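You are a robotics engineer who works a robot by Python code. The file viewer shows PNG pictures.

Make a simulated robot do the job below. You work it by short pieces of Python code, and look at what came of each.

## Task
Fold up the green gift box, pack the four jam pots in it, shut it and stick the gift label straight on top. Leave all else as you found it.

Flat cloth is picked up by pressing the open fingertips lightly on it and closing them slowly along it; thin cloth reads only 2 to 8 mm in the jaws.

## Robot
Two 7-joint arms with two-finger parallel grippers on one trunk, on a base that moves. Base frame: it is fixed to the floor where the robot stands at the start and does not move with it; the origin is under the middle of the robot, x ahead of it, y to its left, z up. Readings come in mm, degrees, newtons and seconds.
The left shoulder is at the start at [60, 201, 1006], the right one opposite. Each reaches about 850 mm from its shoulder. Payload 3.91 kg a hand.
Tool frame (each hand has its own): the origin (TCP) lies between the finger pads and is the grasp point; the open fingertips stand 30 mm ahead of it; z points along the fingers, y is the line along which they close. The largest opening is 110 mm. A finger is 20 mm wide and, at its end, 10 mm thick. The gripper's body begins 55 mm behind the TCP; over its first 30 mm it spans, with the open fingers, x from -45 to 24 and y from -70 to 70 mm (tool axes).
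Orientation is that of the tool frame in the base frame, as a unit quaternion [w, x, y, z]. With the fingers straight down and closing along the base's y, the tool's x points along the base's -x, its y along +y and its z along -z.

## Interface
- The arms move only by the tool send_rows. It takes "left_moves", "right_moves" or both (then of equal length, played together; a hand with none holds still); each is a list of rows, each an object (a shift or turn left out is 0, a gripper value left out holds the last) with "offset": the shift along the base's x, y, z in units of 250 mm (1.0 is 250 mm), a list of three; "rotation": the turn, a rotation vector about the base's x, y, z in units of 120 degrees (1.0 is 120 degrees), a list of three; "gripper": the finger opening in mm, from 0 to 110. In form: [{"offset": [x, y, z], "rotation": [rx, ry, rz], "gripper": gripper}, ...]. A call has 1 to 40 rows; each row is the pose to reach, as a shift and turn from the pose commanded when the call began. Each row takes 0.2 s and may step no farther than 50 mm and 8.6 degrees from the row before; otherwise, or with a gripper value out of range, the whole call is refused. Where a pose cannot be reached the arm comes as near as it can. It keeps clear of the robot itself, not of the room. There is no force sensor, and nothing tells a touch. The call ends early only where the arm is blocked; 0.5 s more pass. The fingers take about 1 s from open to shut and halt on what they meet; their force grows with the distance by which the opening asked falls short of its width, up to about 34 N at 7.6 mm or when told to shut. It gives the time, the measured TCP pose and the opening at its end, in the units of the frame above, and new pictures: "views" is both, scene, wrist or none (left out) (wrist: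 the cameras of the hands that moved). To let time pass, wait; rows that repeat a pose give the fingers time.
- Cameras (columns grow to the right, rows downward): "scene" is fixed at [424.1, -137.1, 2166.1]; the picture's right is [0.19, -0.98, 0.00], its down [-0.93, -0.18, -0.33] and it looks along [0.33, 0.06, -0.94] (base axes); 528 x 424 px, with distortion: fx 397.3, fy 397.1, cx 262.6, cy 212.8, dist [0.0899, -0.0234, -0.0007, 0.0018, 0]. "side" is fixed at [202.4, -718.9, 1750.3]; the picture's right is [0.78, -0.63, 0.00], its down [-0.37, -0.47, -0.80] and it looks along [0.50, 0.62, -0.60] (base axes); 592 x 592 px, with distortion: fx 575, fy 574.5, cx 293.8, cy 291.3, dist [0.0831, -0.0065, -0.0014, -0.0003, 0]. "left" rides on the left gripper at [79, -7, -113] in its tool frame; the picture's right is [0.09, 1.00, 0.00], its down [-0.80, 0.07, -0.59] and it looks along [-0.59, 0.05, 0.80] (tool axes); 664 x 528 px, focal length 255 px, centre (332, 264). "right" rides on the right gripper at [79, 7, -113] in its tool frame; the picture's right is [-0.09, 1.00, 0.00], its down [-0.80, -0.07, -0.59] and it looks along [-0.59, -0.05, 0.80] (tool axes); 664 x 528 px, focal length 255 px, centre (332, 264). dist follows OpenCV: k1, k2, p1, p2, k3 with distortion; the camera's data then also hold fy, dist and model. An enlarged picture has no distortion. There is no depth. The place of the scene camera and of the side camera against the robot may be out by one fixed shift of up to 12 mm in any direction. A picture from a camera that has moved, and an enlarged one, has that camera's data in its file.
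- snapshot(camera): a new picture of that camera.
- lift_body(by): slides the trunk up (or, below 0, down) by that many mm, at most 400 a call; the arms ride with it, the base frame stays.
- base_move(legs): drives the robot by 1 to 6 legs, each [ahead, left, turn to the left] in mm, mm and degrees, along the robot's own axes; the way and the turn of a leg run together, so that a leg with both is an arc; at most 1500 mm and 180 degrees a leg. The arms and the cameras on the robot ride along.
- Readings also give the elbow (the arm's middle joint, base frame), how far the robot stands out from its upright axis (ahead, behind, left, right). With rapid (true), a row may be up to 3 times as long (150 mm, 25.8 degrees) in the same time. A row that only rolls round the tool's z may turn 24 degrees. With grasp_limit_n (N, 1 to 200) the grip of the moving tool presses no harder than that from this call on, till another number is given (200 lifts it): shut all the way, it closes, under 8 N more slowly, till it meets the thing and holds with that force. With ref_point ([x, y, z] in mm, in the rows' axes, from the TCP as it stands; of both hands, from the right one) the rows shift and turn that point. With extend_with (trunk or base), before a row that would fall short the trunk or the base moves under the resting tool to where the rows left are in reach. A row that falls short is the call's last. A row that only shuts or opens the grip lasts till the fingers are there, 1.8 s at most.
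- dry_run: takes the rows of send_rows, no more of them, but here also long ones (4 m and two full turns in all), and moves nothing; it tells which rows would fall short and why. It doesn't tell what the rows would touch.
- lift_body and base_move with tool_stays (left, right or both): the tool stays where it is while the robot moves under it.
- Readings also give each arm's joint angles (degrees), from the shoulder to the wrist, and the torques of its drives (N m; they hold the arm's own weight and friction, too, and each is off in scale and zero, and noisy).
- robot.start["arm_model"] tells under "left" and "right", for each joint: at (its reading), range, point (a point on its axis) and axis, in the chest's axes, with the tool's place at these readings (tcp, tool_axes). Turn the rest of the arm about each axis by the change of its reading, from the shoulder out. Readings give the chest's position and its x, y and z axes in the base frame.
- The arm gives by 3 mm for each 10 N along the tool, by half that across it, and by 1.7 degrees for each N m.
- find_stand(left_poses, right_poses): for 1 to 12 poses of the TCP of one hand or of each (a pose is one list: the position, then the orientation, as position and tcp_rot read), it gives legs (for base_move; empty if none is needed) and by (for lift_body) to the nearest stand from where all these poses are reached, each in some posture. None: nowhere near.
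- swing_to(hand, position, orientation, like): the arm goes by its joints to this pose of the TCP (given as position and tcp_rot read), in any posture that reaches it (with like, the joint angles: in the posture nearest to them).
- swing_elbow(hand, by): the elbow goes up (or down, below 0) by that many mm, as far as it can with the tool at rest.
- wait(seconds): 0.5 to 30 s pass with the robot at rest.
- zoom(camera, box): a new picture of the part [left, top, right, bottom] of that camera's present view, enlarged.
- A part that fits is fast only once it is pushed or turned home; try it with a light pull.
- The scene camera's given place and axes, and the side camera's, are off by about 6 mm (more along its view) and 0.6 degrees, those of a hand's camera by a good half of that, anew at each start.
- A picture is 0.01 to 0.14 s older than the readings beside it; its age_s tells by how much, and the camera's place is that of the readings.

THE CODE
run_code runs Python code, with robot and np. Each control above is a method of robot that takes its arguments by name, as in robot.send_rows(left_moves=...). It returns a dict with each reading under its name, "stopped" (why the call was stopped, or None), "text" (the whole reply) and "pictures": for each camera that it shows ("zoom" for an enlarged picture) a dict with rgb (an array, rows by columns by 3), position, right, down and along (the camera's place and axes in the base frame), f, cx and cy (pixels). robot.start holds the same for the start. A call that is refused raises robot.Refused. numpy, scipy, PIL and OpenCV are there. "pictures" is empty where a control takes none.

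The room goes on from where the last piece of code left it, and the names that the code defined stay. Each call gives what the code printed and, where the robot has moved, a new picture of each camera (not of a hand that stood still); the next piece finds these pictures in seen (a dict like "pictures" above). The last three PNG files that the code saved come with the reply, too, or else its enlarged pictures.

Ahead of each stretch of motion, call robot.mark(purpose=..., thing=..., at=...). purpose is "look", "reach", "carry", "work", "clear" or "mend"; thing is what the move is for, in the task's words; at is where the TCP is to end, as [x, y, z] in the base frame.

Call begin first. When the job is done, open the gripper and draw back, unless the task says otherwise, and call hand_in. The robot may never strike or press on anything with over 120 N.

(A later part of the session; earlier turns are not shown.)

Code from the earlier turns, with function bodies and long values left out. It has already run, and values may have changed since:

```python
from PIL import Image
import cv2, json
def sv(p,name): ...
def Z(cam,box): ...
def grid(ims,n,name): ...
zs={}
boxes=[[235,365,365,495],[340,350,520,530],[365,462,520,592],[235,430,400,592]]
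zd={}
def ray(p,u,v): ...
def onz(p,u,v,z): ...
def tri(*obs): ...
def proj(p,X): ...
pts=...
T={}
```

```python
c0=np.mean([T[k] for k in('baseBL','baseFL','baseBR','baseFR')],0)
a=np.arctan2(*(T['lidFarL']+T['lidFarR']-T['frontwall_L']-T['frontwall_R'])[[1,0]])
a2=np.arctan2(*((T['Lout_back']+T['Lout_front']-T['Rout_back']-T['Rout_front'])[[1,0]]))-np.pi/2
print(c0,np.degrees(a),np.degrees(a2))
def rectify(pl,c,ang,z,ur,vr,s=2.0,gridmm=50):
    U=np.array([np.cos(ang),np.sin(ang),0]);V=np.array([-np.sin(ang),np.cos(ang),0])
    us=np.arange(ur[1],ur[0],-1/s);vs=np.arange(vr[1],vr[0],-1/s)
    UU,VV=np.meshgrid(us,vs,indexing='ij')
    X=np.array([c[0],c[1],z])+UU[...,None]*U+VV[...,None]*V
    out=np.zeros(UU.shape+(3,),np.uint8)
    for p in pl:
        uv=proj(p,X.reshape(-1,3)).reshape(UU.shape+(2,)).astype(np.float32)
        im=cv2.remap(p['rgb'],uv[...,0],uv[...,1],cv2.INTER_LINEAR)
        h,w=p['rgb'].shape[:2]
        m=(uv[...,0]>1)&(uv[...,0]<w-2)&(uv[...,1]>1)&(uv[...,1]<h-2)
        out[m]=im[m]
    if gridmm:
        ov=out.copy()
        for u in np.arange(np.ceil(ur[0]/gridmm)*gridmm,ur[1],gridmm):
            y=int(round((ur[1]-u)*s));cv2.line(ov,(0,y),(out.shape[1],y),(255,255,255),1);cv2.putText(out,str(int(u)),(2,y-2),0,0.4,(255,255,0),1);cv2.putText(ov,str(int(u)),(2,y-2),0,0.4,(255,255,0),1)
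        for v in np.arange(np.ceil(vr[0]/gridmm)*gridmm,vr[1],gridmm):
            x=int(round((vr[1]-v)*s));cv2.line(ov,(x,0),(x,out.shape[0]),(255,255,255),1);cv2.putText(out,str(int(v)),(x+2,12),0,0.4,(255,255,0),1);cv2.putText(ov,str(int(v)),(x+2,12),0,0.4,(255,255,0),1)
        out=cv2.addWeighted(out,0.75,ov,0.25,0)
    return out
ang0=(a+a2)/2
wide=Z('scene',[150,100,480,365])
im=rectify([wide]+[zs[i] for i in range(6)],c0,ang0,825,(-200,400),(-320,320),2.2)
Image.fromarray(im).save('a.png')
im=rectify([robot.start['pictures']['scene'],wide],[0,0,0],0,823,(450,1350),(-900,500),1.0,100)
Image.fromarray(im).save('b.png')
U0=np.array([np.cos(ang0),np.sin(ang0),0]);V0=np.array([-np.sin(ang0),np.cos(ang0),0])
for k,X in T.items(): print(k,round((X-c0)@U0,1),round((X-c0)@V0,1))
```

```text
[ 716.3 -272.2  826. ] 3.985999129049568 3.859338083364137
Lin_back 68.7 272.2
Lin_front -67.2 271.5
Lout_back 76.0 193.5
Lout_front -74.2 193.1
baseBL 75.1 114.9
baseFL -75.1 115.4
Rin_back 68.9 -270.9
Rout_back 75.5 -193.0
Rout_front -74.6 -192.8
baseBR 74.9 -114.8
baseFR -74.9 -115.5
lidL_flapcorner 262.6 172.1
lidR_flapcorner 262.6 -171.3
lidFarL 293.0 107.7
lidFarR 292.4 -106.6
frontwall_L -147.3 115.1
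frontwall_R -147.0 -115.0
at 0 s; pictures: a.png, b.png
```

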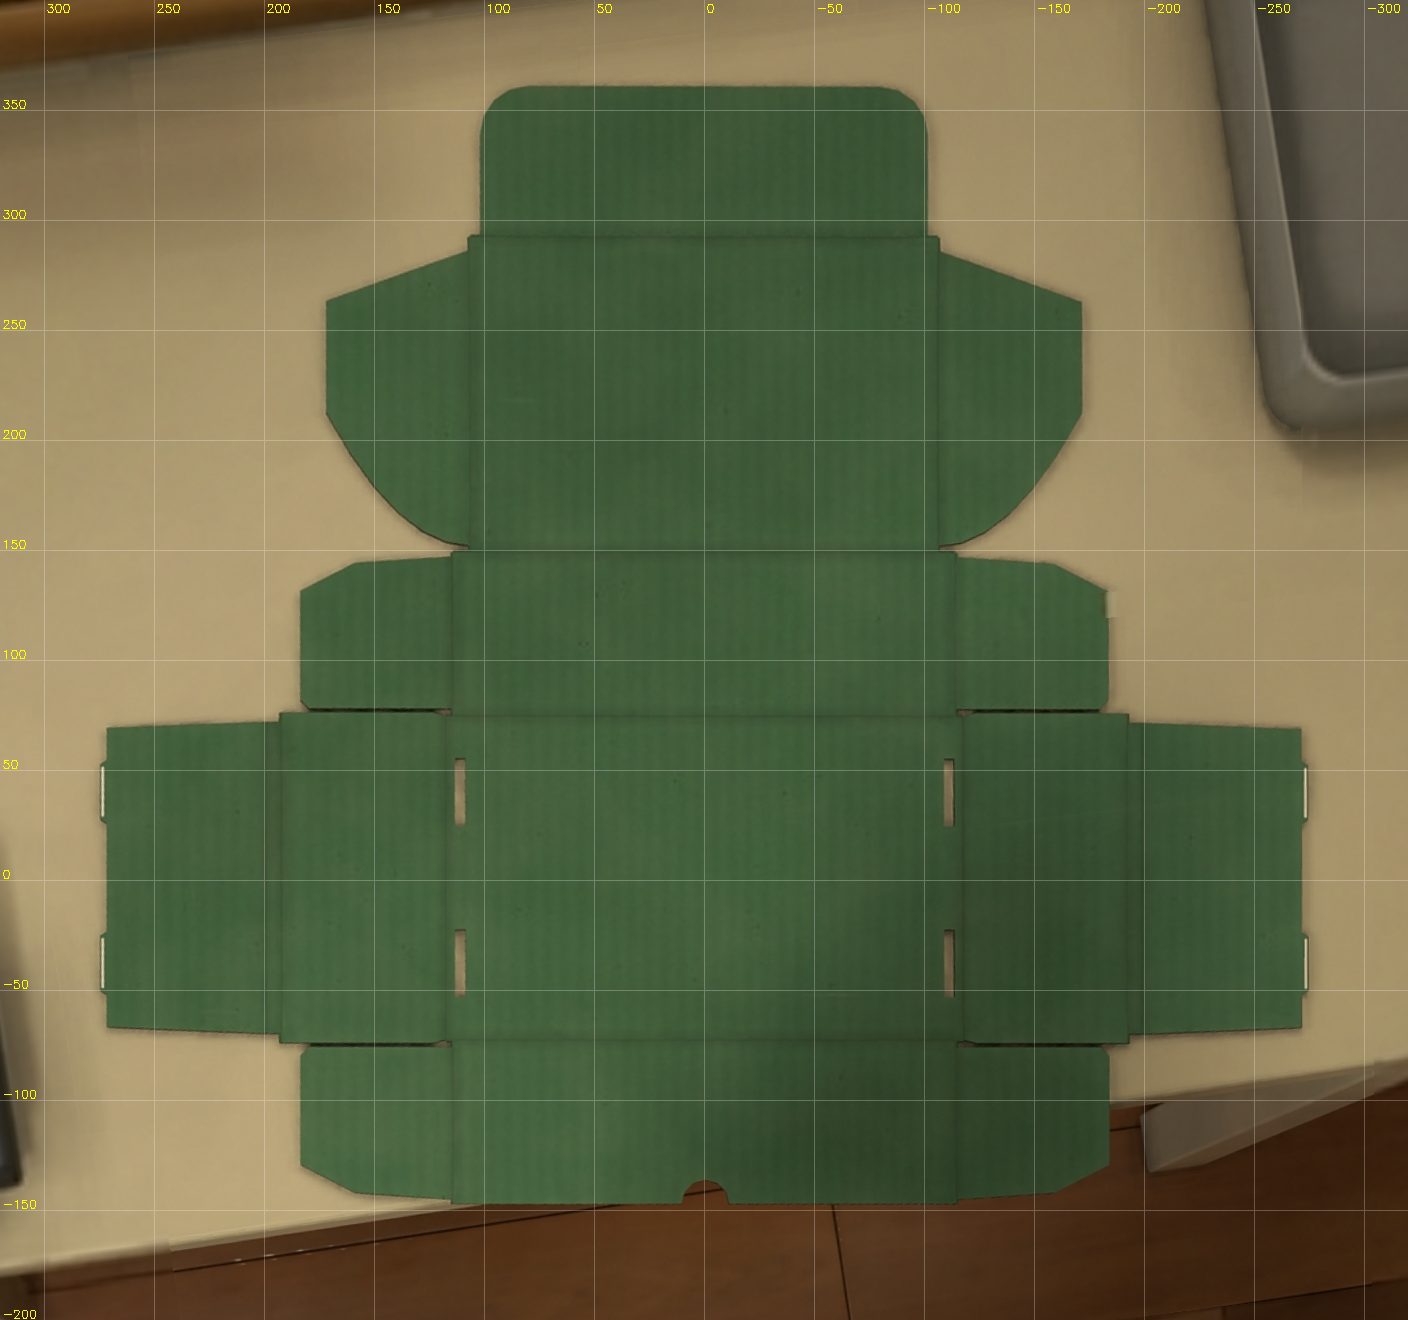

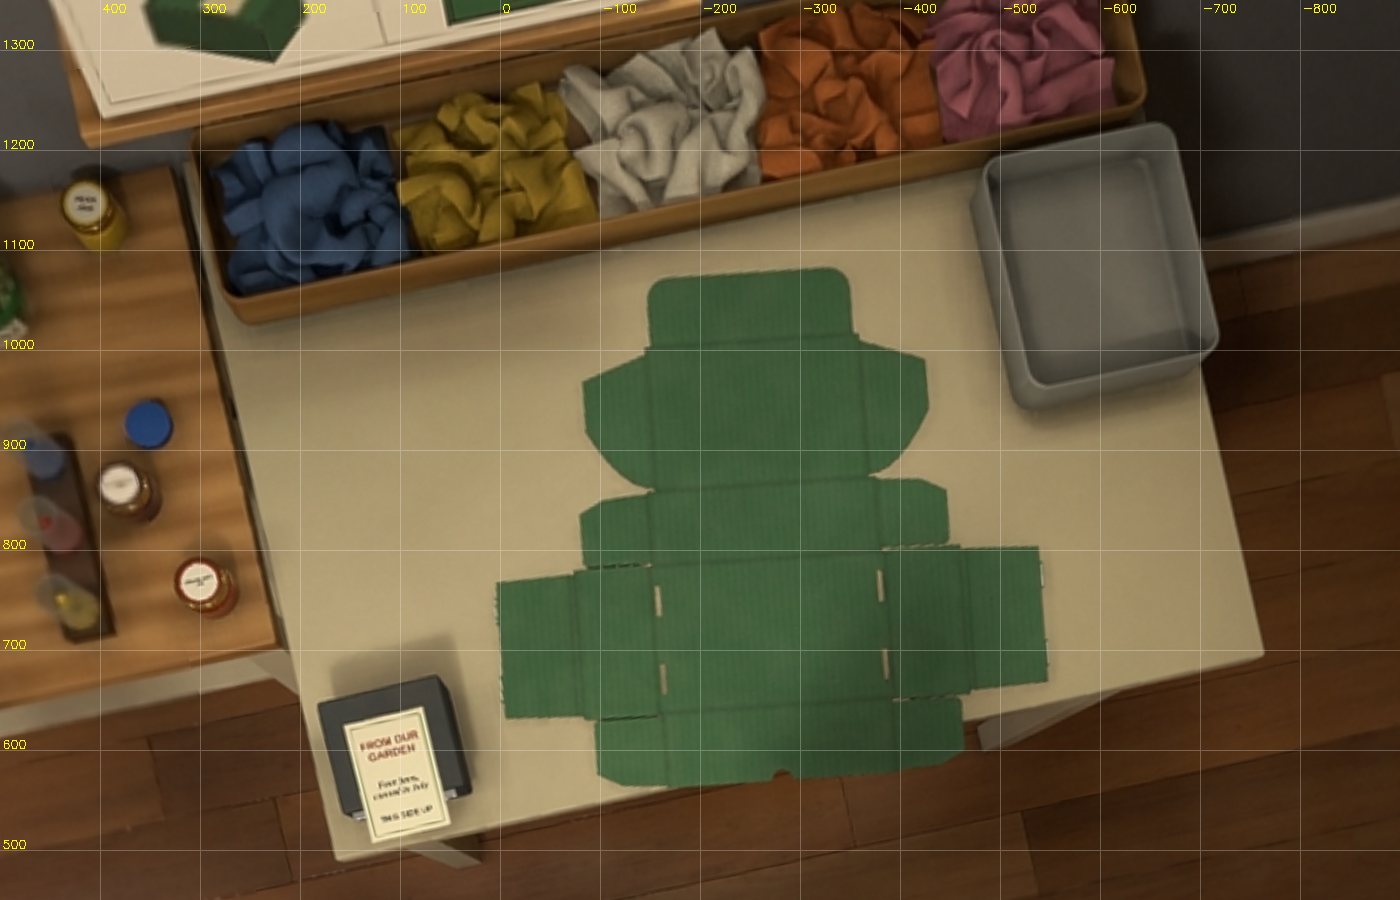

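```python
S=robot.start['pictures']
for z in (200,250,300,350): print(z,onz(S['scene'],215,392,z),onz(S['scene'],268,412,z),onz(S['right'],410,42,z),onz(S['left'],180,42,z))
A=Z('scene',[120,185,180,245]);B=Z('side',[185,260,255,330]);C=Z('scene',[170,255,240,320]);D=Z('side',[160,335,245,420]);E=Z('scene',[135,112,180,150]);F=Z('side',[275,220,325,270])
grid([A['rgb'],B['rgb'],C['rgb'],D['rgb'],E['rgb'],F['rgb']],2,'a.png')
G=Z('side',[100,360,230,545]);H=Z('scene',[0,300,110,390]);I=Z('scene',[260,365,360,424]);J=Z('side',[150,470,220,540])
grid([G['rgb'],H['rgb'],I['rgb'],J['rgb']],2,'b.png')
import inspect
print([m for m in dir(robot) if not m.startswith('_')])
```

```text
200 [236.2  43.9 200. ] [ 203.5 -202.6  200. ] [227.5  -5.  200. ] [255.9 -12.7 200. ]
250 [241.   39.3 250. ] [ 209.1 -200.9  250. ] [230.4 -16.9 250. ] [258.   10.1 250. ]
300 [245.8  34.7 300. ] [ 214.7 -199.2  300. ] [233.3 -28.8 300. ] [260.2  32.8 300. ]
350 [250.6  30.1 350. ] [ 220.4 -197.6  350. ] [236.2 -40.6 350. ] [262.3  55.6 350. ]
['Refused', 'start']
at 0 s; pictures: a.png, b.png
```

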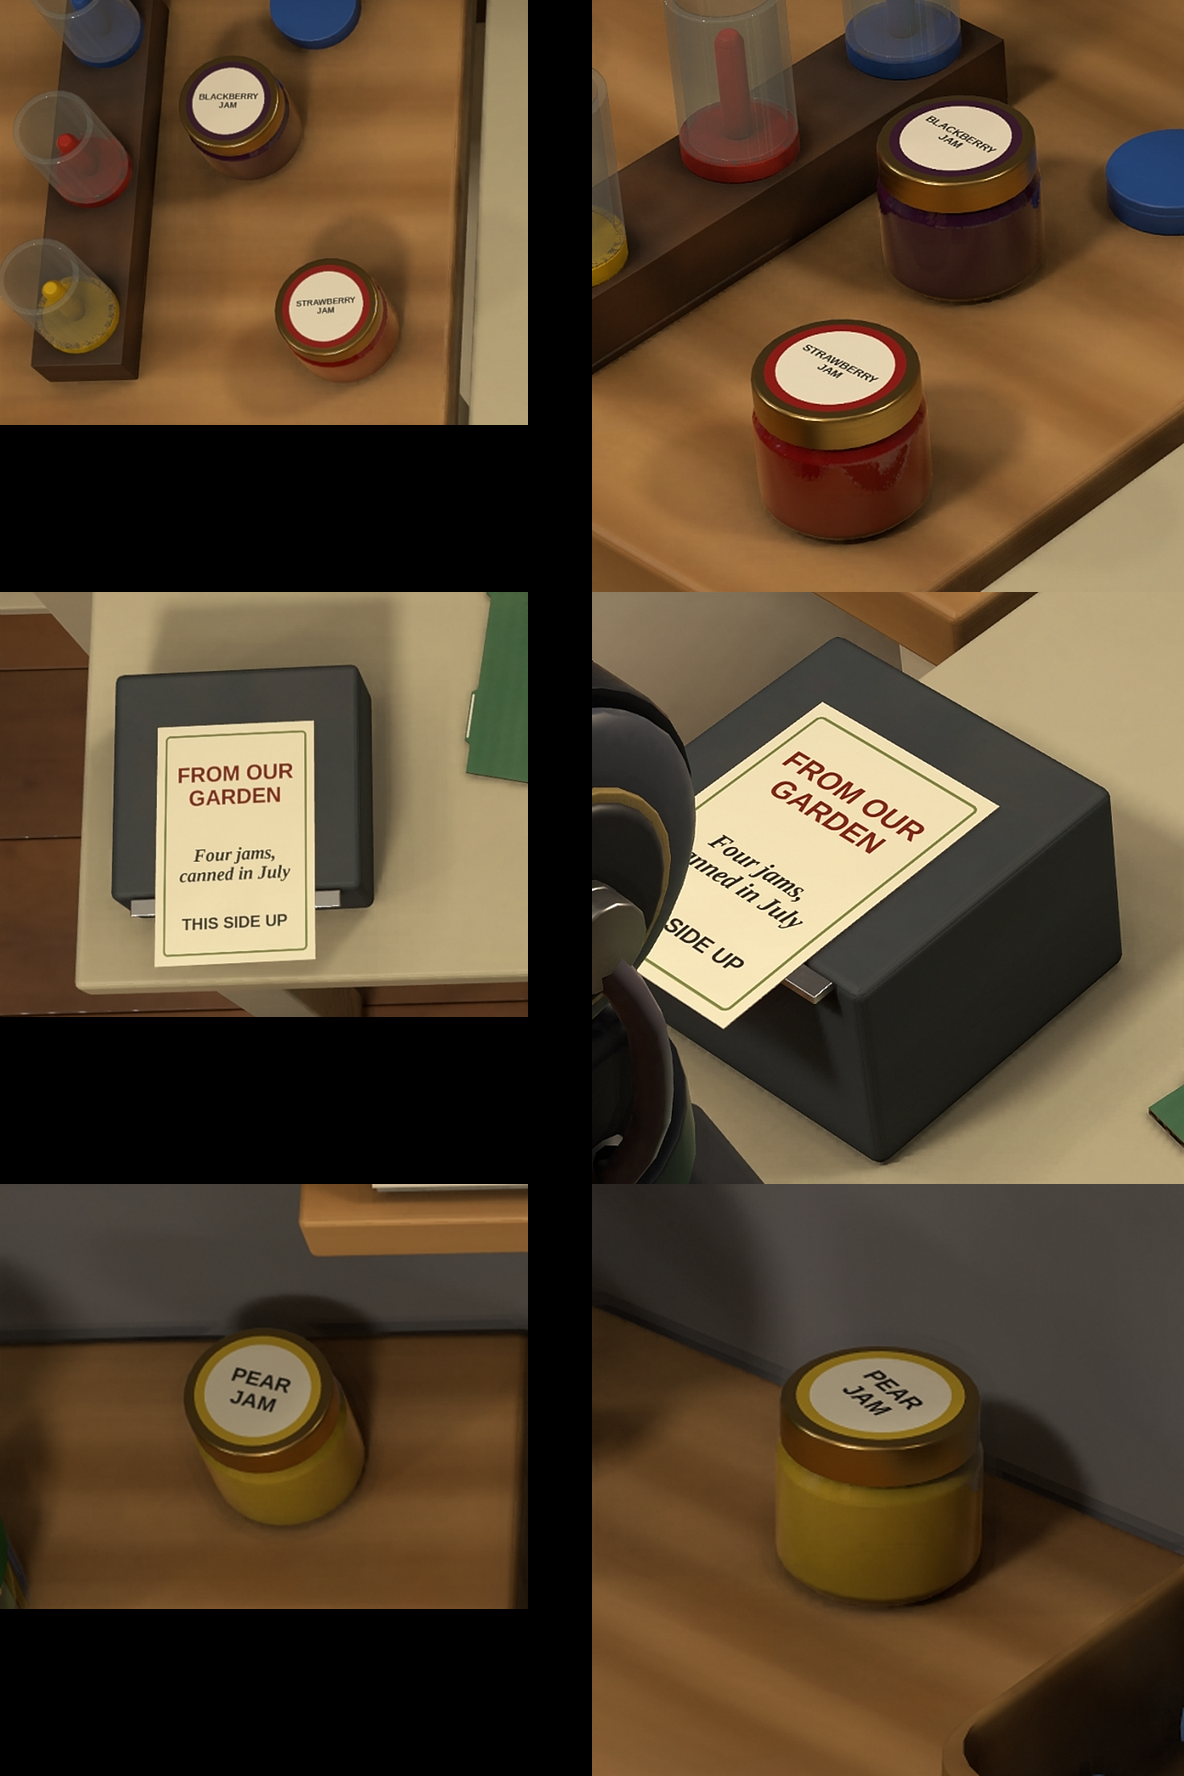

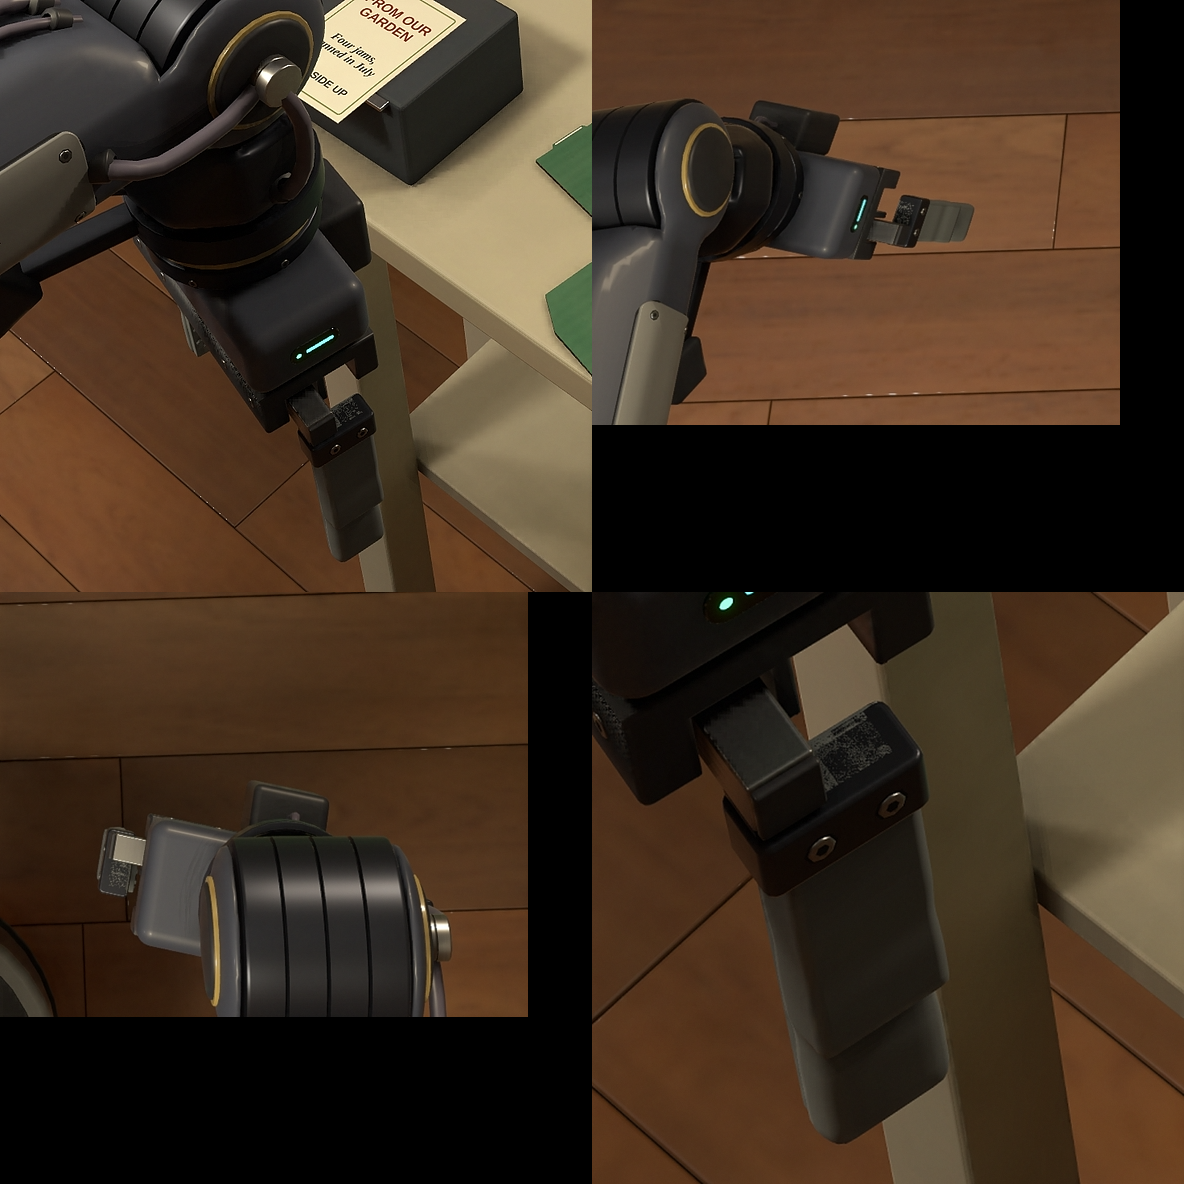

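```python
P={}
for k,o in {'straw':((A,326,307),(B,836-592,368)),'black':((A,228,101),(B,955-592,141)),'pear':((E,257,1391-1184),(F,881-592,1393-1184)),
 'labBL':((C,158,727-592),(D,823-592,702-592)),'labBR':((C,314,720-592),(D,999-592,806-592)),'labFR':((C,315,959-592),(D,723-592,1028-592)),
 'dispBR':((C,359,666-592),(D,1109-592,791-592)),'dispFRlow':((C,374,906-592),(D,884-592,1162-592))}.items():
    P[k],e=tri(*o);print(k,P[k],round(e,1))
P['labFL']=onz(C,155,967-592,P['labFR'][2]);print(P['labFL'])
print('pot d',np.linalg.norm(onz(A,275,307,P['straw'][2])-onz(A,378,307,P['straw'][2])))
def overlay(p,polys,name=None,col=(255,0,0),im=None):
    im=p['rgb'].copy() if im is None else im
    for poly in polys:
        poly=np.atleast_2d(np.array(poly,float))
        dep=(poly-np.array(p['position']))@np.array(p['along'])
        if (dep<5).any(): continue
        uv=proj(p,poly)
        if np.abs(uv).max()>2e4: continue
        if len(uv)==1: cv2.circle(im,tuple(np.round(uv[0]*16).astype(int)),40,col,1,cv2.LINE_AA,4)
        else: cv2.polylines(im,[np.round(uv*16).astype(np.int32)],False,col,1,cv2.LINE_AA,4)
    return im
from scipy.spatial.transform import Rotation as Rot, Slerp
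def q2R(q): return Rot.from_quat([q[1],q[2],q[3],q[0]]).as_matrix()
def R2q(R):
    q=Rot.from_matrix(R).as_quat(); return [q[3],q[0],q[1],q[2]]
def fingerpolys(p,R,g):
    out=[]
    for s in(1,-1):
        tip=[[10,s*g/2,30],[-10,s*g/2,30],[-10,s*(g/2+10),30],[10,s*(g/2+10),30],[10,s*g/2,30]]
        out.append(p+np.array(tip)@R.T)
        out.append(p+np.array([[10,s*g/2,30],[10,s*g/2,-30]])@R.T);out.append(p+np.array([[-10,s*g/2,30],[-10,s*g/2,-30]])@R.T)
    return out
st=robot.start
fr=fingerpolys(np.array(st['right_position']),q2R(st['right_tcp_rot']),110);fl=fingerpolys(np.array(st['left_position']),q2R(st['left_tcp_rot']),110)
K1=Z('right',[230,235,430,320]);K2=Z('left',[0,250,130,350]);K3=Z('right',[490,220,620,320]);K4=Z('right',[150,190,500,330])
marks=[[X] for X in list(T.values())+list(P.values())]
grid([overlay(K1,marks),overlay(K2,marks),overlay(K3,marks),overlay(K4,fr),overlay(J,fr),overlay(H,fl)],2,'a.png')
```

```text
straw [754.4 285.  869.6] 0.9
black [848.3 362.7 867.2] 1.5
pear [1119.5  395.7  868.6] 1.6
labBL [612.4 139.4 897.5] 0.9
labBR [629.9  65.5 898.1] 1.0
labFR [519.4  38.9 897.9] 0.6
dispBR [659.8  50.  898.1] 1.3
dispFRlow [556.1  25.4 826.6] 0.2
[502.2 112.1 897.9]
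pot d 49.52254159152407
at 0 s; pictures: a.png
```

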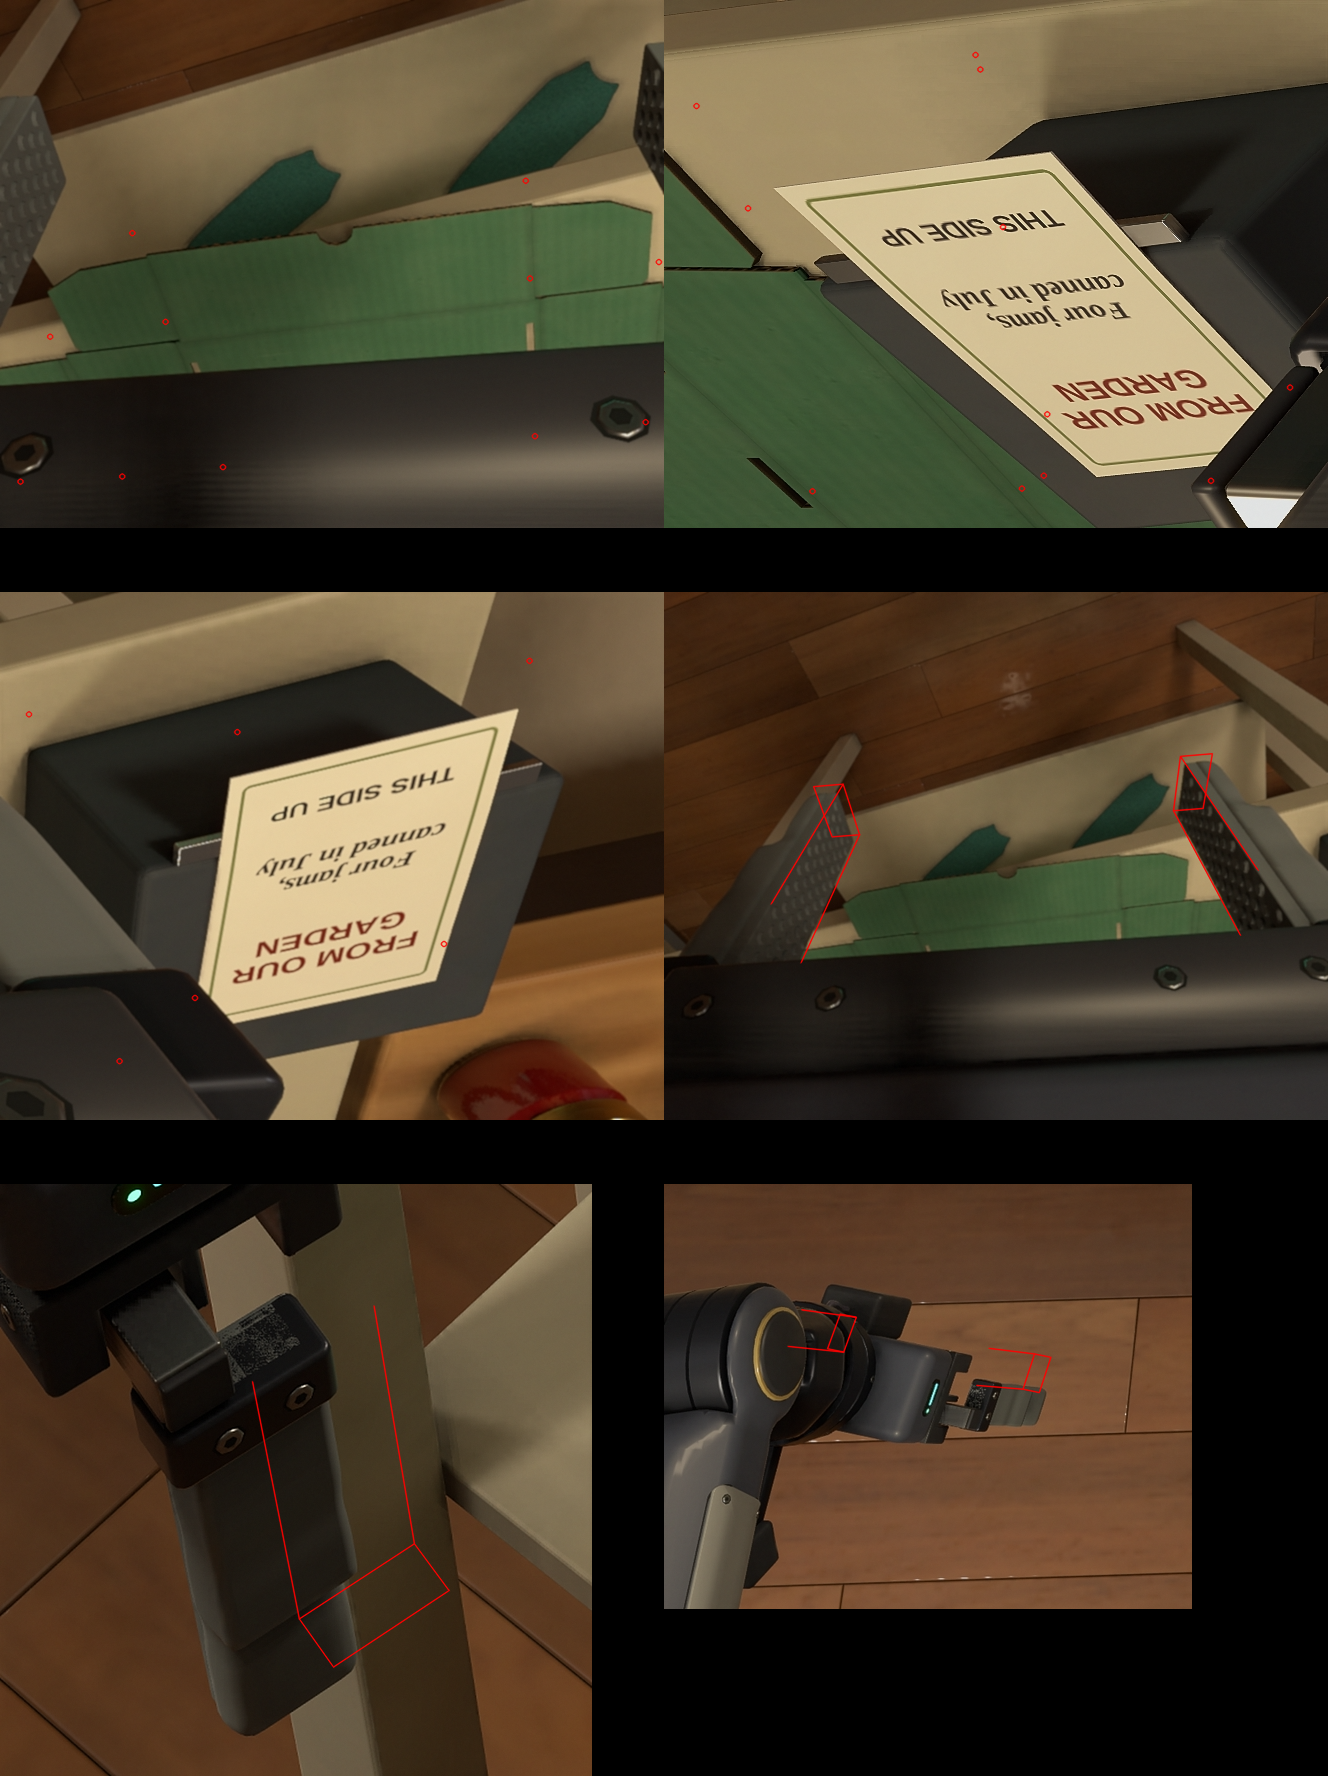

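```python
from scipy.optimize import least_squares
CAL={c:np.zeros(6) for c in('scene','side','left','right')}
def corr(p,cam,x=None):
    x=CAL[cam] if x is None else x
    Rc=np.stack([p['right'],p['down'],p['along']],1).astype(float)
    u,_,vt=np.linalg.svd(Rc);Rc=u@vt
    q=dict(p);q['position']=np.array(p['position'])+Rc@x[:3]
    Rn=Rc@Rot.from_rotvec(np.radians(x[3:])).as_matrix()
    q['right'],q['down'],q['along']=Rn[:,0],Rn[:,1],Rn[:,2];q['cam']=cam;q['raw']=p
    return q
OBS=[] # (name or xyz, cam, rawpic, u, v, sigma_mm)
def strip(p): return {k:v for k,v in p.items() if k!='rgb'}
def addobs(key,cam,p,u,v,s=0.7): OBS.append((key,cam,strip(p.get('raw',p)),u,v,s))
for k,o in pts.items():
    addobs(k,'scene',*o[0]);addobs(k,'side',*o[1])
for k,o in {'straw':((A,326,307),(B,836-592,368)),'black':((A,228,101),(B,955-592,141)),'pear':((E,257,1391-1184),(F,881-592,1393-1184)),
 'labBL':((C,158,727-592),(D,823-592,702-592)),'labBR':((C,314,720-592),(D,999-592,806-592)),'labFR':((C,315,959-592),(D,723-592,1028-592))}.items():
    addobs(k,'scene',*o[0]);addobs(k,'side',*o[1])
addobs('labFL','scene',C,155,967-592)
for k,u,v in(('frontwall_L',532,205),('frontwall_R',147,254),('baseFL',535,298),('baseFR',177,340)): addobs(k,'right',K1,u,v,1.2)
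for k,u,v in(('labFR',110,188),('labFL',387,152),('labBR',433,477)): addobs(k,'left',K2,u,v)
for k,u,v in(('labFR',230,185),('labFL',518,117),('labBL',436,389)): addobs(k,'right',K3,u,v)
pr=np.array(st['right_position']);Rr=q2R(st['right_tcp_rot']);pl=np.array(st['left_position']);Rl=q2R(st['left_tcp_rot'])
addobs(pr+Rr@[0,-64,29],'side',J,302,518,1.5)
addobs(pl+Rl@[0,-64,29],'scene',H,377,224,1.5)
def BA(verbose=True):
    global CAL,PT
    cams=list(CAL);names=sorted({o[0] for o in OBS if isinstance(o[0],str)})
    X0=[]
    for n in names:
        ob=[(corr(o[2],o[1]),o[3],o[4]) for o in OBS if isinstance(o[0],str) and o[0]==n];X0.append(tri(*ob)[0])
    Rs={c:np.stack([S[c]['right'],S[c]['down'],S[c]['along']],1) for c in('scene','side')}
    loc=[]
    for key,cam,p,u,v,s in OBS:
        Rc=np.stack([p['right'],p['down'],p['along']],1).astype(float);o,d=ray(p,u,v);dl=np.linalg.solve(Rc,d)
        uu,_,vt=np.linalg.svd(Rc);loc.append((uu@vt,o,dl[:2]/dl[2]))
    def res(x):
        cal={c:x[6*i:6*i+6] for i,c in enumerate(cams)};sh=x[24:27];X=x[27:].reshape(-1,3);r=[]
        dR={c:Rot.from_rotvec(np.radians(cal[c][3:])).as_matrix() for c in cams}
        for (key,cam,p,u,v,s),(Rc,o,xy) in zip(OBS,loc):
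            Xp=X[names.index(key)] if isinstance(key,str) else key
            c=dR[cam].T@(Rc.T@(Xp-o)-cal[cam][:3]);r+=list((c[:2]-xy*c[2])/s)
        for c in('scene','side'):
            r+=list((cal[c][:3]-Rs[c].T@sh)/np.array([3.5,3.5,6]));r+=list(cal[c][3:]/0.4)
        for c in('left','right'):
            r+=list(cal[c][:3]/2.0);r+=list(cal[c][3:]/0.22)
        r+=list(sh/7);return np.array(r)
    x0=np.concatenate([CAL[c] for c in cams]+[np.zeros(3)]+X0)
    s=least_squares(res,x0,loss='soft_l1')
    CAL={c:s.x[6*i:6*i+6] for i,c in enumerate(cams)};PT=dict(zip(names,s.x[27:].reshape(-1,3)))
    r=res(s.x)[:2*len(OBS)].reshape(-1,2)
    if verbose:
        for c in cams: print(c,np.round(CAL[c],2).tolist())
        print('shift',s.x[24:27],'rms',np.sqrt((r**2).mean()))
        for o,e in zip(OBS,r):
            if np.linalg.norm(e)>1.5: print('  big',o[0],o[1],e*o[5])
BA()
for k,v in PT.items(): print(k,v)
```

```text
scene [-0.19, -11.39, 1.22, 0.36, -0.03, 0.04]
side [7.36, -6.63, 6.05, 0.22, 0.3, -0.06]
left [-0.53, -2.65, -0.29, 0.15, -0.04, 0.15]
right [0.14, 0.97, 0.34, -0.06, -0.04, 0.12]
shift [10.2  1.9  2. ] rms 0.2596893633749625
Lin_back [787.2   8.7 824.7]
Lin_front [651.   -1.1 824.6]
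Lout_back [799.9 -69.5 823.7]
Lout_front [649.2 -80.  824.5]
Rin_back [ 824.6 -535.4  822.5]
Rout_back [ 825.9 -456.8  822.7]
Rout_front [ 675.2 -466.6  824.3]
baseBL [ 804.2 -148.1  826.6]
baseBR [ 819.9 -378.3  824.5]
baseFL [ 653.6 -157.9  825.8]
baseFR [ 669.5 -389.2  824.5]
black [869.9 368.3 869.1]
frontwall_L [ 581.3 -163.   824.8]
frontwall_R [ 597.3 -393.3  823.6]
labBL [632.3 144.5 898.5]
labBR [649.6  70.  899.4]
labFL [521.3 117.6 898. ]
labFR [538.9  43.7 898. ]
lidFarL [1023.7 -140.8  823.2]
lidFarR [1037.7 -355.7  823.2]
lidL_flapcorner [988.6 -78.3 825.3]
lidR_flapcorner [1012.3 -422.6  823.1]
pear [1143.   401.6  871.1]
straw [775.4 290.3 871.1]
at 0 s; pictures: none, as the robot has not moved
```

```python
AM=robot.start['arm_model']
def rv(axis,a):
    x,y,z=axis;c=np.cos(a);s=np.sin(a);C=1-c
    return np.array([[c+x*x*C,x*y*C-z*s,x*z*C+y*s],[y*x*C+z*s,c+y*y*C,y*z*C-x*s],[z*x*C-y*s,z*y*C+x*s,c+z*z*C]])
for h in AM:
    m=AM[h];m['P']=np.array(m['point']);m['A']=np.array(m['axis']);m['A']/=np.linalg.norm(m['A'],axis=1)[:,None];m['R0']=np.array(m['tool_axes']).T;m['rg']=np.array(m['range'])
def fk(h,q,full=False):
    m=AM[h];R=np.eye(3);t=np.zeros(3);ps=[];ax=[]
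    for i in range(7):
        p=R@m['P'][i]+t;a=R@m['A'][i];ps.append(p);ax.append(a)
        Ri=rv(a,np.radians(q[i]-m['at'][i]));R=Ri@R;t=Ri@(t-p)+p
    tcp=R@np.array(m['tcp'])+t;Rt=R@m['R0']
    return (tcp,Rt,np.array(ps),np.array(ax)) if full else (tcp,Rt)
def ik(h,p,R,q0,it=40):
    q=np.array(q0,float);rg=AM[h]['rg'];mid=rg.mean(1);half=(rg[:,1]-rg[:,0])/2
    for k in range(it):
        t,Rt,ps,ax=fk(h,q,True)
        e=np.concatenate([(p-t)/200,Rot.from_matrix(R@Rt.T).as_rotvec()])
        Jm=np.vstack([np.cross(ax,t-ps).T/200,ax.T])
        Ji=Jm.T@np.linalg.inv(Jm@Jm.T+1e-3*np.eye(6))
        g=-((q-mid)/half)**5*0.05 if k<it-8 else np.zeros(7)
        dq=Ji@e+(np.eye(7)-Ji@Jm)@g
        dq*=min(1,0.3/max(1e-9,np.abs(dq).max()))
        q=np.clip(q+np.degrees(dq),rg[:,0]+1,rg[:,1]-1)
    t,Rt=fk(h,q)
    return q,np.linalg.norm(p-t),np.degrees(Rot.from_matrix(R@Rt.T).magnitude())
def nrm(v): v=np.array(v,float);return v/np.linalg.norm(v)
def mkR(z,x):
    z=nrm(z);x=np.array(x,float);x=nrm(x-z*(x@z));return np.stack([x,np.cross(z,x),z],1)
def Rz(a): return rv([0,0,1],np.radians(a))
def Ry(a): return rv([0,1,0],np.radians(a))
def Rx(a): return rv([1,0,0],np.radians(a))
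DOWN=mkR([0,0,-1],[-1,0,0])
def simpath(h,wps,D,trunk,q=None,n=6):
    q=np.array(AM[h]['at']) if q is None else q
    p0,R0=fk(h,q)
    for name,tip,R in wps:
        p1=np.array(tip,float)-R[:,2]*30+[D,0,824-1006-trunk];sl=Slerp([0,1],Rot.from_matrix([R0,R]));we=0
        for s in np.linspace(0,1,n+1)[1:]:
            q,e,er=ik(h,p0+(p1-p0)*s,sl(s).as_matrix(),q,20);we=max(we,e+er)
        el=fk(h,q,True)[2][3]
        print('  %-12s'%name,np.round(q).astype(int),'err %.1f'%we,'elbow',np.round(el-[D,0,824-1006-trunk]).astype(int));p0,R0=p1,R
    return q
for D,tr in((520,0),(520,100)):
  print(D,tr)
  for cam in(1,-1):
    print(' R cam',cam)
    simpath('right',[('grip',[-40,-60,0],mkR([1,0.1,0],[0,cam,0])),('pulled',[-128,-70,60],mkR([1,0.25,-0.1],[0,cam,0])),('back',[-170,-70,0],mkR([1,0.25,0],[0,cam,0])),('press',[-25,0,0],Ry(-45)@DOWN),('under',[-130,-30,-25],Ry(-75)@DOWN),('over',[-35,-30,55],Ry(-45)@DOWN),('ear',[-90,-165,20],DOWN),('bear',[90,-165,20],DOWN),('side',[-50,-240,-20],Ry(-70)@DOWN),('roll',[0,-112,20],DOWN)],D,tr)
  for cam in(1,-1):
    print(' L cam',cam)
    simpath('left',[('pre',[170,200,20],mkR([0.2,-1,-0.6],[0,0,cam])),('under',[170,95,15],mkR([0.2,-1,-0.6],[0,0,cam])),('up',[90,95,110],mkR([0,-1,-0.2],[0,0,cam])),('over',[10,95,90],mkR([0,-1,-0.2],[0,0,cam])),('press',[25,60,0],Rx(-20)@DOWN)],D,tr)
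print(onz(corr(S['right'],'right'),168,305,0),onz(corr(S['right'],'right'),52,190,0))
```

```text
520 0
 R cam 1
  grip         [  17   85   24  128  161  111 -143] err 49.3 elbow [-139 -304  175]
  pulled       [  27   84   33  151  155  113 -160] err 1.1 elbow [-163 -359  162]
  back         [  39  103   14  143  122  114 -171] err 3.6 elbow [-204 -368   39]
  press        [-80  73 -58 118 146  12 -94] err 177.0 elbow [-404   63  385]
  under        [-128  117  -45  136  163   17  -43] err 49.7 elbow [-647   74  119]
  over         [-88  76 -76 122 108  25 -56] err 32.7 elbow [-453   80  370]
  ear          [-59  62 -78 109  49  58 -35] err 0.0 elbow [-309  -15  419]
  bear         [-33  71 -67  62  43  73 -18] err 0.0 elbow [-194  -74  346]
  side         [ 33  54  11 139 -16 -80 -34] err 0.0 elbow [-233 -410  319]
  roll         [   5   48   29   86  134  -65 -138] err 0.0 elbow [-211 -300  387]
 R cam -1
  grip         [ -35   81  -16  128 -154  107   96] err 0.0 elbow [-187  -41  297]
  pulled       [ -66   85  -33  151 -146  100  130] err 1.1 elbow [-324   76  318]
  back         [ -77  110  -19  143 -117  103  144] err 0.0 elbow [-390  129  178]
  press        [ -36   50   -2  118 -116   41  138] err 0.0 elbow [-252 -137  440]
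  under        [ -27   83   14  135 -140  114  171] err 0.0 elbow [-162  -74  275]
  over         [  -7   42   32  122 -111   57  118] err 0.0 elbow [-237 -261  428]
  ear          [ 19  36  37 109 -49  59  46] err 0.0 elbow [-275 -357  418]
  bear         [  9  58  31  62 -48  75  27] err 0.0 elbow [-178 -304  335]
  side         [  61   65   40  145 -163   77  116] err 142.2 elbow [-313 -503  226]
  roll         [ 20  59  56  86 -66  79  52] err 20.5 elbow [-189 -353  313]
 L cam 1
  pre          [20 72  6 32 35 80 73] err 0.0 elbow [-159  341  241]
  under        [13 70  8 45 36 66 74] err 0.0 elbow [-152  308  267]
  up           [22 61 20 59 40 78 65] err 0.0 elbow [-187  363  295]
  over         [31 54 25 82 40 69 55] err 0.0 elbow [-228  402  323]
  press        [  2  50  16  82 -16  50  19] err 0.0 elbow [-201  282  382]
 L cam -1
  pre          [  26   74   28   32   13   78 -101] err 0.0 elbow [-169  366  222]
  under        [ 21  73  31  45  12  63 -98] err 0.0 elbow [-159  343  239]
  up           [  32   67   45   59   18   72 -105] err 0.0 elbow [-198  403  248]
  over         [  45   63   51   82   15   61 -109] err 0.0 elbow [-249  455  253]
  press        [-14  50  -9  82   9  49   2] err 0.0 elbow [-211  218  409]
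520 100
 R cam 1
  grip         [ 55 115  34 113 -56 -82  12] err 0.0 elbow [-286 -389   62]
  pulled       [ 56 104  25 137 -52 -90   7] err 0.0 elbow [-275 -427  112]
  back         [ 66 112  11 125 -74 -88  12] err 0.0 elbow [-335 -426   63]
  press        [ 11  83  43 114  37 -80 -63] err 0.0 elbow [-132 -274  303]
  under        [ -24  100    6  122   32 -114   -5] err 4.9 elbow [-157  -55  273]
  over         [-26  55   2 122  50 -47 -33] err 0.0 elbow [-214 -153  507]
  ear          [  10   46   17  110  125  -41 -130] err 0.0 elbow [-223 -321  490]
  bear         [  18   71   43   63  114  -72 -146] err 0.0 elbow [-156 -330  352]
  side         [ 59  79  24 126 -31 -75 -56] err 0.0 elbow [-289 -490  246]
  roll         [  17   64   41   87  113  -64 -127] err 0.0 elbow [-170 -335  392]
 R cam -1
  grip         [ -37  101  -21  113 -146  106  106] err 0.0 elbow [-197    9  288]
  pulled       [ -64  107  -26  137 -134  103  136] err 0.0 elbow [-317  104  289]
  back         [ -61  117  -16  126 -121  114  134] err 26.9 elbow [-314   98  228]
  press        [ -21   67    8  114 -133   54  147] err 0.0 elbow [-171 -140  444]
  under        [ -21  100    7  122 -151  114  171] err 11.7 elbow [-151  -67  267]
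  over         [  -5   60   27  122 -130   63  131] err 0.0 elbow [-171 -238  451]
  ear          [ 18  48  28 110 -63  47  55] err 0.0 elbow [-221 -353  467]
  bear         [ 12  67  29  63 -53  66  30] err 0.0 elbow [-156 -307  384]
  side         [  12   75  -15  132 -163   97  168] err 136.7 elbow [-142 -295  342]
  roll         [  2  57  17  87 -47  51  43] err 93.0 elbow [-178 -276  452]
 L cam 1
  pre          [23 86  6 21 34 81 69] err 0.0 elbow [-150  331  259]
  under        [16 83  8 37 35 65 68] err 0.0 elbow [-138  301  293]
  up           [24 73 19 54 38 77 58] err 0.0 elbow [-167  361  330]
  over         [33 66 22 77 37 67 47] err 0.0 elbow [-200  404  353]
  press        [  1  61   9  81 -13  39  13] err 0.0 elbow [-166  264  434]
 L cam -1
  pre          [  27   88   30   20   10   79 -107] err 0.0 elbow [-159  348  244]
  under        [  22   85   32   37   10   62 -104] err 0.0 elbow [-150  332  266]
  up           [  34   79   44   54   14   72 -112] err 0.0 elbow [-186  398  282]
  over         [  46   76   48   77    9   61 -115] err 0.0 elbow [-235  453  281]
  press        [-13  62 -15  81  20  40  -9] err 0.0 elbow [-172  192  457]
[ 1430.2 -1469.4     0. ] [  611.3 -1657.2     0. ]
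at 0 s; pictures: none, as the robot has not moved
```

```python
def hz(yaw,pitch=0,cam='near'):
    # tool pointing along yaw (deg from +u), pitched down; fingers one above the other
    z=Rz(yaw)@Ry(pitch)@np.array([1,0,0.]);x=Rz(yaw)@np.array([0,1. if cam=='left' else -1.,0]);return mkR(z,x)
for D,tr in((520,-80),(520,0),(560,-40)):
  for yaw in (45,60):
    print(D,tr,'yaw',yaw)
    simpath('right',[('pre',[-70,-110,40],hz(yaw-10,15,'left')),('grip',[-50,-60,0],hz(yaw-8,0,'left')),('pulled',[-128,-70,70],hz(yaw,5,'left')),('back',[-170,-100,0],hz(yaw,0,'left')),('press',[-25,0,0],Rz(20)@Ry(-40)@DOWN),('under',[-130,-30,-25],Rz(30)@Ry(-55)@DOWN),('over',[-35,-30,55],Rz(20)@Ry(-35)@DOWN),('ear',[-90,-165,20],DOWN),('bear',[90,-165,20],DOWN),('side',[-50,-240,-20],Rz(30)@Ry(-40)@DOWN),('roll',[0,-112,20],DOWN)],D,tr)
```

```text
520 -80 yaw 45
  pre          [ 11  22   0 143 135  53 -97] err 0.0 elbow [-336 -331  388]
  grip         [  12   51    3  136  136   81 -113] err 0.0 elbow [-205 -325  284]
  pulled       [  14   23    3  150  124   66 -100] err 0.0 elbow [-331 -340  382]
  back         [  35   49   -3  149  103   82 -122] err 0.4 elbow [-251 -414  261]
  press        [ -59   37  -37  117  134   -2 -127] err 0.0 elbow [-357 -128  415]
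  under        [ -87   72  -75  148  145   64 -121] err 0.0 elbow [-442   66  308]
  over         [-85  55 -83 114  69  39 -53] err 0.0 elbow [-437   -9  379]
  ear          [-66  56 -86 103  40  69 -29] err 0.0 elbow [-346  -26  367]
  bear         [-34  65 -68  56  37  82 -14] err 0.0 elbow [-210  -89  298]
  side         [ -12   17  -34  124   69   23 -115] err 0.0 elbow [-363 -293  413]
  roll         [-52  56 -65  81  30  71 -10] err 0.0 elbow [-290  -60  357]
520 -80 yaw 60
  pre          [ 25  23   9 133 102  49 -78] err 0.0 elbow [-342 -361  375]
  grip         [  27   48   13  127  110   64 -101] err 0.0 elbow [-237 -387  274]
  pulled       [ 32  24  15 139  96  59 -83] err 0.0 elbow [-345 -376  368]
  back         [  46   43   10  140   83   66 -101] err 0.0 elbow [-302 -441  279]
  press        [ -59   37  -37  117  133   -2 -126] err 0.0 elbow [-357 -129  415]
  under        [ -87   73  -75  148  145   64 -121] err 0.0 elbow [-442   66  308]
  over         [-85  55 -83 114  69  39 -53] err 0.0 elbow [-437   -9  379]
  ear          [-66  56 -86 103  40  69 -29] err 0.0 elbow [-346  -26  367]
  bear         [-34  65 -68  56  37  82 -14] err 0.0 elbow [-210  -89  298]
  side         [ -12   17  -34  124   69   23 -115] err 0.0 elbow [-363 -292  413]
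  roll         [-52  56 -65  81  30  71 -10] err 0.0 elbow [-290  -60  357]
520 0 yaw 45
  pre          [  22   43    5  140  135   64 -113] err 0.0 elbow [-248 -369  385]
  grip         [  25   68    9  128  127   80 -124] err 0.0 elbow [-177 -370  256]
  pulled       [  29   48    8  146  120   72 -120] err 0.0 elbow [-242 -392  355]
  back         [  46   67    1  139   98   77 -131] err 0.0 elbow [-244 -456  229]
  press        [ -61   55  -45  119  147   17 -131] err 0.0 elbow [-328  -38  447]
  under        [ -79   92  -59  145  163   77 -122] err 13.6 elbow [-395  114  283]
  over         [-77  62 -73 119  93  34 -74] err 0.0 elbow [-396   19  430]
  ear          [-60  64 -79 109  51  60 -36] err 0.0 elbow [-308   -6  411]
  bear         [-34  72 -68  62  44  74 -18] err 0.0 elbow [-194  -71  343]
  side         [   0   31  -26  125  103   27 -153] err 0.0 elbow [-286 -302  453]
  roll         [-50  64 -65  86  40  62 -17] err 0.0 elbow [-265  -32  399]
520 0 yaw 60
  pre          [ 37  41  15 131 106  48 -98] err 0.0 elbow [-283 -414  376]
  grip         [  38   65   17  120  103   60 -110] err 0.0 elbow [-219 -426  253]
  pulled       [  42   44   19  136   94   55 -100] err 0.0 elbow [-285 -432  356]
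  back         [  54   61   12  131   78   60 -109] err 0.0 elbow [-288 -483  255]
  press        [ -61   55  -44  119  149   16 -133] err 0.0 elbow [-326  -42  448]
  under        [ -79   92  -59  145  163   77 -122] err 13.7 elbow [-394  114  284]
  over         [-77  62 -73 119  93  34 -74] err 0.0 elbow [-396   19  430]
  ear          [-60  64 -79 109  51  60 -36] err 0.0 elbow [-308   -6  412]
  bear         [-34  72 -68  62  44  74 -18] err 0.0 elbow [-194  -71  343]
  side         [   1   31  -26  125  103   27 -153] err 0.0 elbow [-286 -302  453]
  roll         [-50  64 -65  86  40  62 -17] err 0.0 elbow [-265  -32  399]
560 -40 yaw 45
  pre          [  21   35   10  135  137   52 -104] err 0.0 elbow [-322 -361  381]
  grip         [  20   59   10  125  132   74 -115] err 0.0 elbow [-229 -355  271]
  pulled       [  23   36   10  141  124   64 -106] err 0.0 elbow [-317 -368  372]
  back         [  38   56    4  139  106   76 -121] err 0.0 elbow [-279 -428  261]
  press        [ -52   47  -36  111  134    4 -127] err 0.0 elbow [-351  -99  427]
  under        [ -76   80  -68  141  152   68 -124] err 0.0 elbow [-419   80  309]
  over         [-74  59 -75 109  78  37 -61] err 0.0 elbow [-422    2  400]
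  ear          [-57  62 -80  98  45  67 -30] err 0.0 elbow [-338  -21  377]
  bear         [-26  72 -66  44  41  83 -11] err 0.0 elbow [-214 -104  291]
  side         [  -1   28  -22  117   80   22 -125] err 0.0 elbow [-345 -302  425]
  roll         [-45  63 -63  73  35  70 -11] err 0.0 elbow [-288  -55  360]
560 -40 yaw 60
  pre          [ 36  36  21 125 103  42 -85] err 0.0 elbow [-340 -404  360]
  grip         [  36   59   23  117  105   54 -102] err 0.0 elbow [-266 -421  248]
  pulled       [ 41  38  26 131  94  50 -87] err 0.0 elbow [-344 -420  347]
  back         [  52   53   19  130   81   57 -100] err 0.0 elbow [-334 -471  259]
  press        [ -52   47  -36  111  135    4 -128] err 0.0 elbow [-351 -100  427]
  under        [ -76   80  -68  141  152   68 -124] err 0.0 elbow [-418   80  310]
  over         [-74  59 -75 109  78  37 -61] err 0.0 elbow [-422    2  401]
  ear          [-57  62 -80  98  45  67 -30] err 0.0 elbow [-338  -21  377]
  bear         [-26  72 -66  44  41  83 -11] err 0.0 elbow [-214 -104  291]
  side         [  -1   28  -22  117   80   22 -125] err 0.0 elbow [-345 -302  425]
  roll         [-45  63 -63  73  35  70 -11] err 0.0 elbow [-288  -55  360]
at 0 s; pictures: none, as the robot has not moved
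```

```python
def boxedges(lo,hi):
    c=np.array([[x,y,z] for x in(lo[0],hi[0]) for y in(lo[1],hi[1]) for z in(lo[2],hi[2])],float)
    return [c[[i,j]] for i in range(8) for j in range(i+1,8) if bin(i^j).count('1')==1]
def handboxes(g,h='right'):
    b=[]
    for s in(1,-1):
        for t,z0,z1,w in((10,10,30,10),(15,-30,10,11),(22,-45,-30,15)):
            ys=sorted([s*g/2,s*(g/2+t)]);b.append(((-w,ys[0],z0),(w,ys[1],z1)))
    b.append(((-45,-70,-85),(24,70,-55)))
    b.append(((-45,-70,-125),(30,70,-85)))
    b.append(((-75,-22,-135),(-45,22,-70)))
    cy=7 if h=='right' else -7
    b.append(((65,cy-25,-140),(105,cy+25,-103)))
    b.append(((30,-12,-150),(80,12,-128)))
    b.append(((-50,-55,-255),(50,55,-125)))
    return b
def handpolys(p,R,g,h='right'): return [p+e@R.T for lo,hi in handboxes(g,h) for e in boxedges(lo,hi)]
def CZ(cam,box): return corr(Z(cam,box),cam)
G2=CZ('side',[70,350,240,545]);H2=CZ('scene',[0,310,90,380]);I2=CZ('scene',[270,368,350,424]);M2=CZ('side',[0,215,70,320])
grid([overlay(G2,handpolys(pr,Rr,110)),G2['rgb'],overlay(H2,handpolys(pl,Rl,110,'left')),overlay(I2,handpolys(pr,Rr,110)),overlay(M2,handpolys(pl,Rl,110,'left')),M2['rgb']],2,'a.png')
```

```text
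at 0 s; pictures: a.png
```

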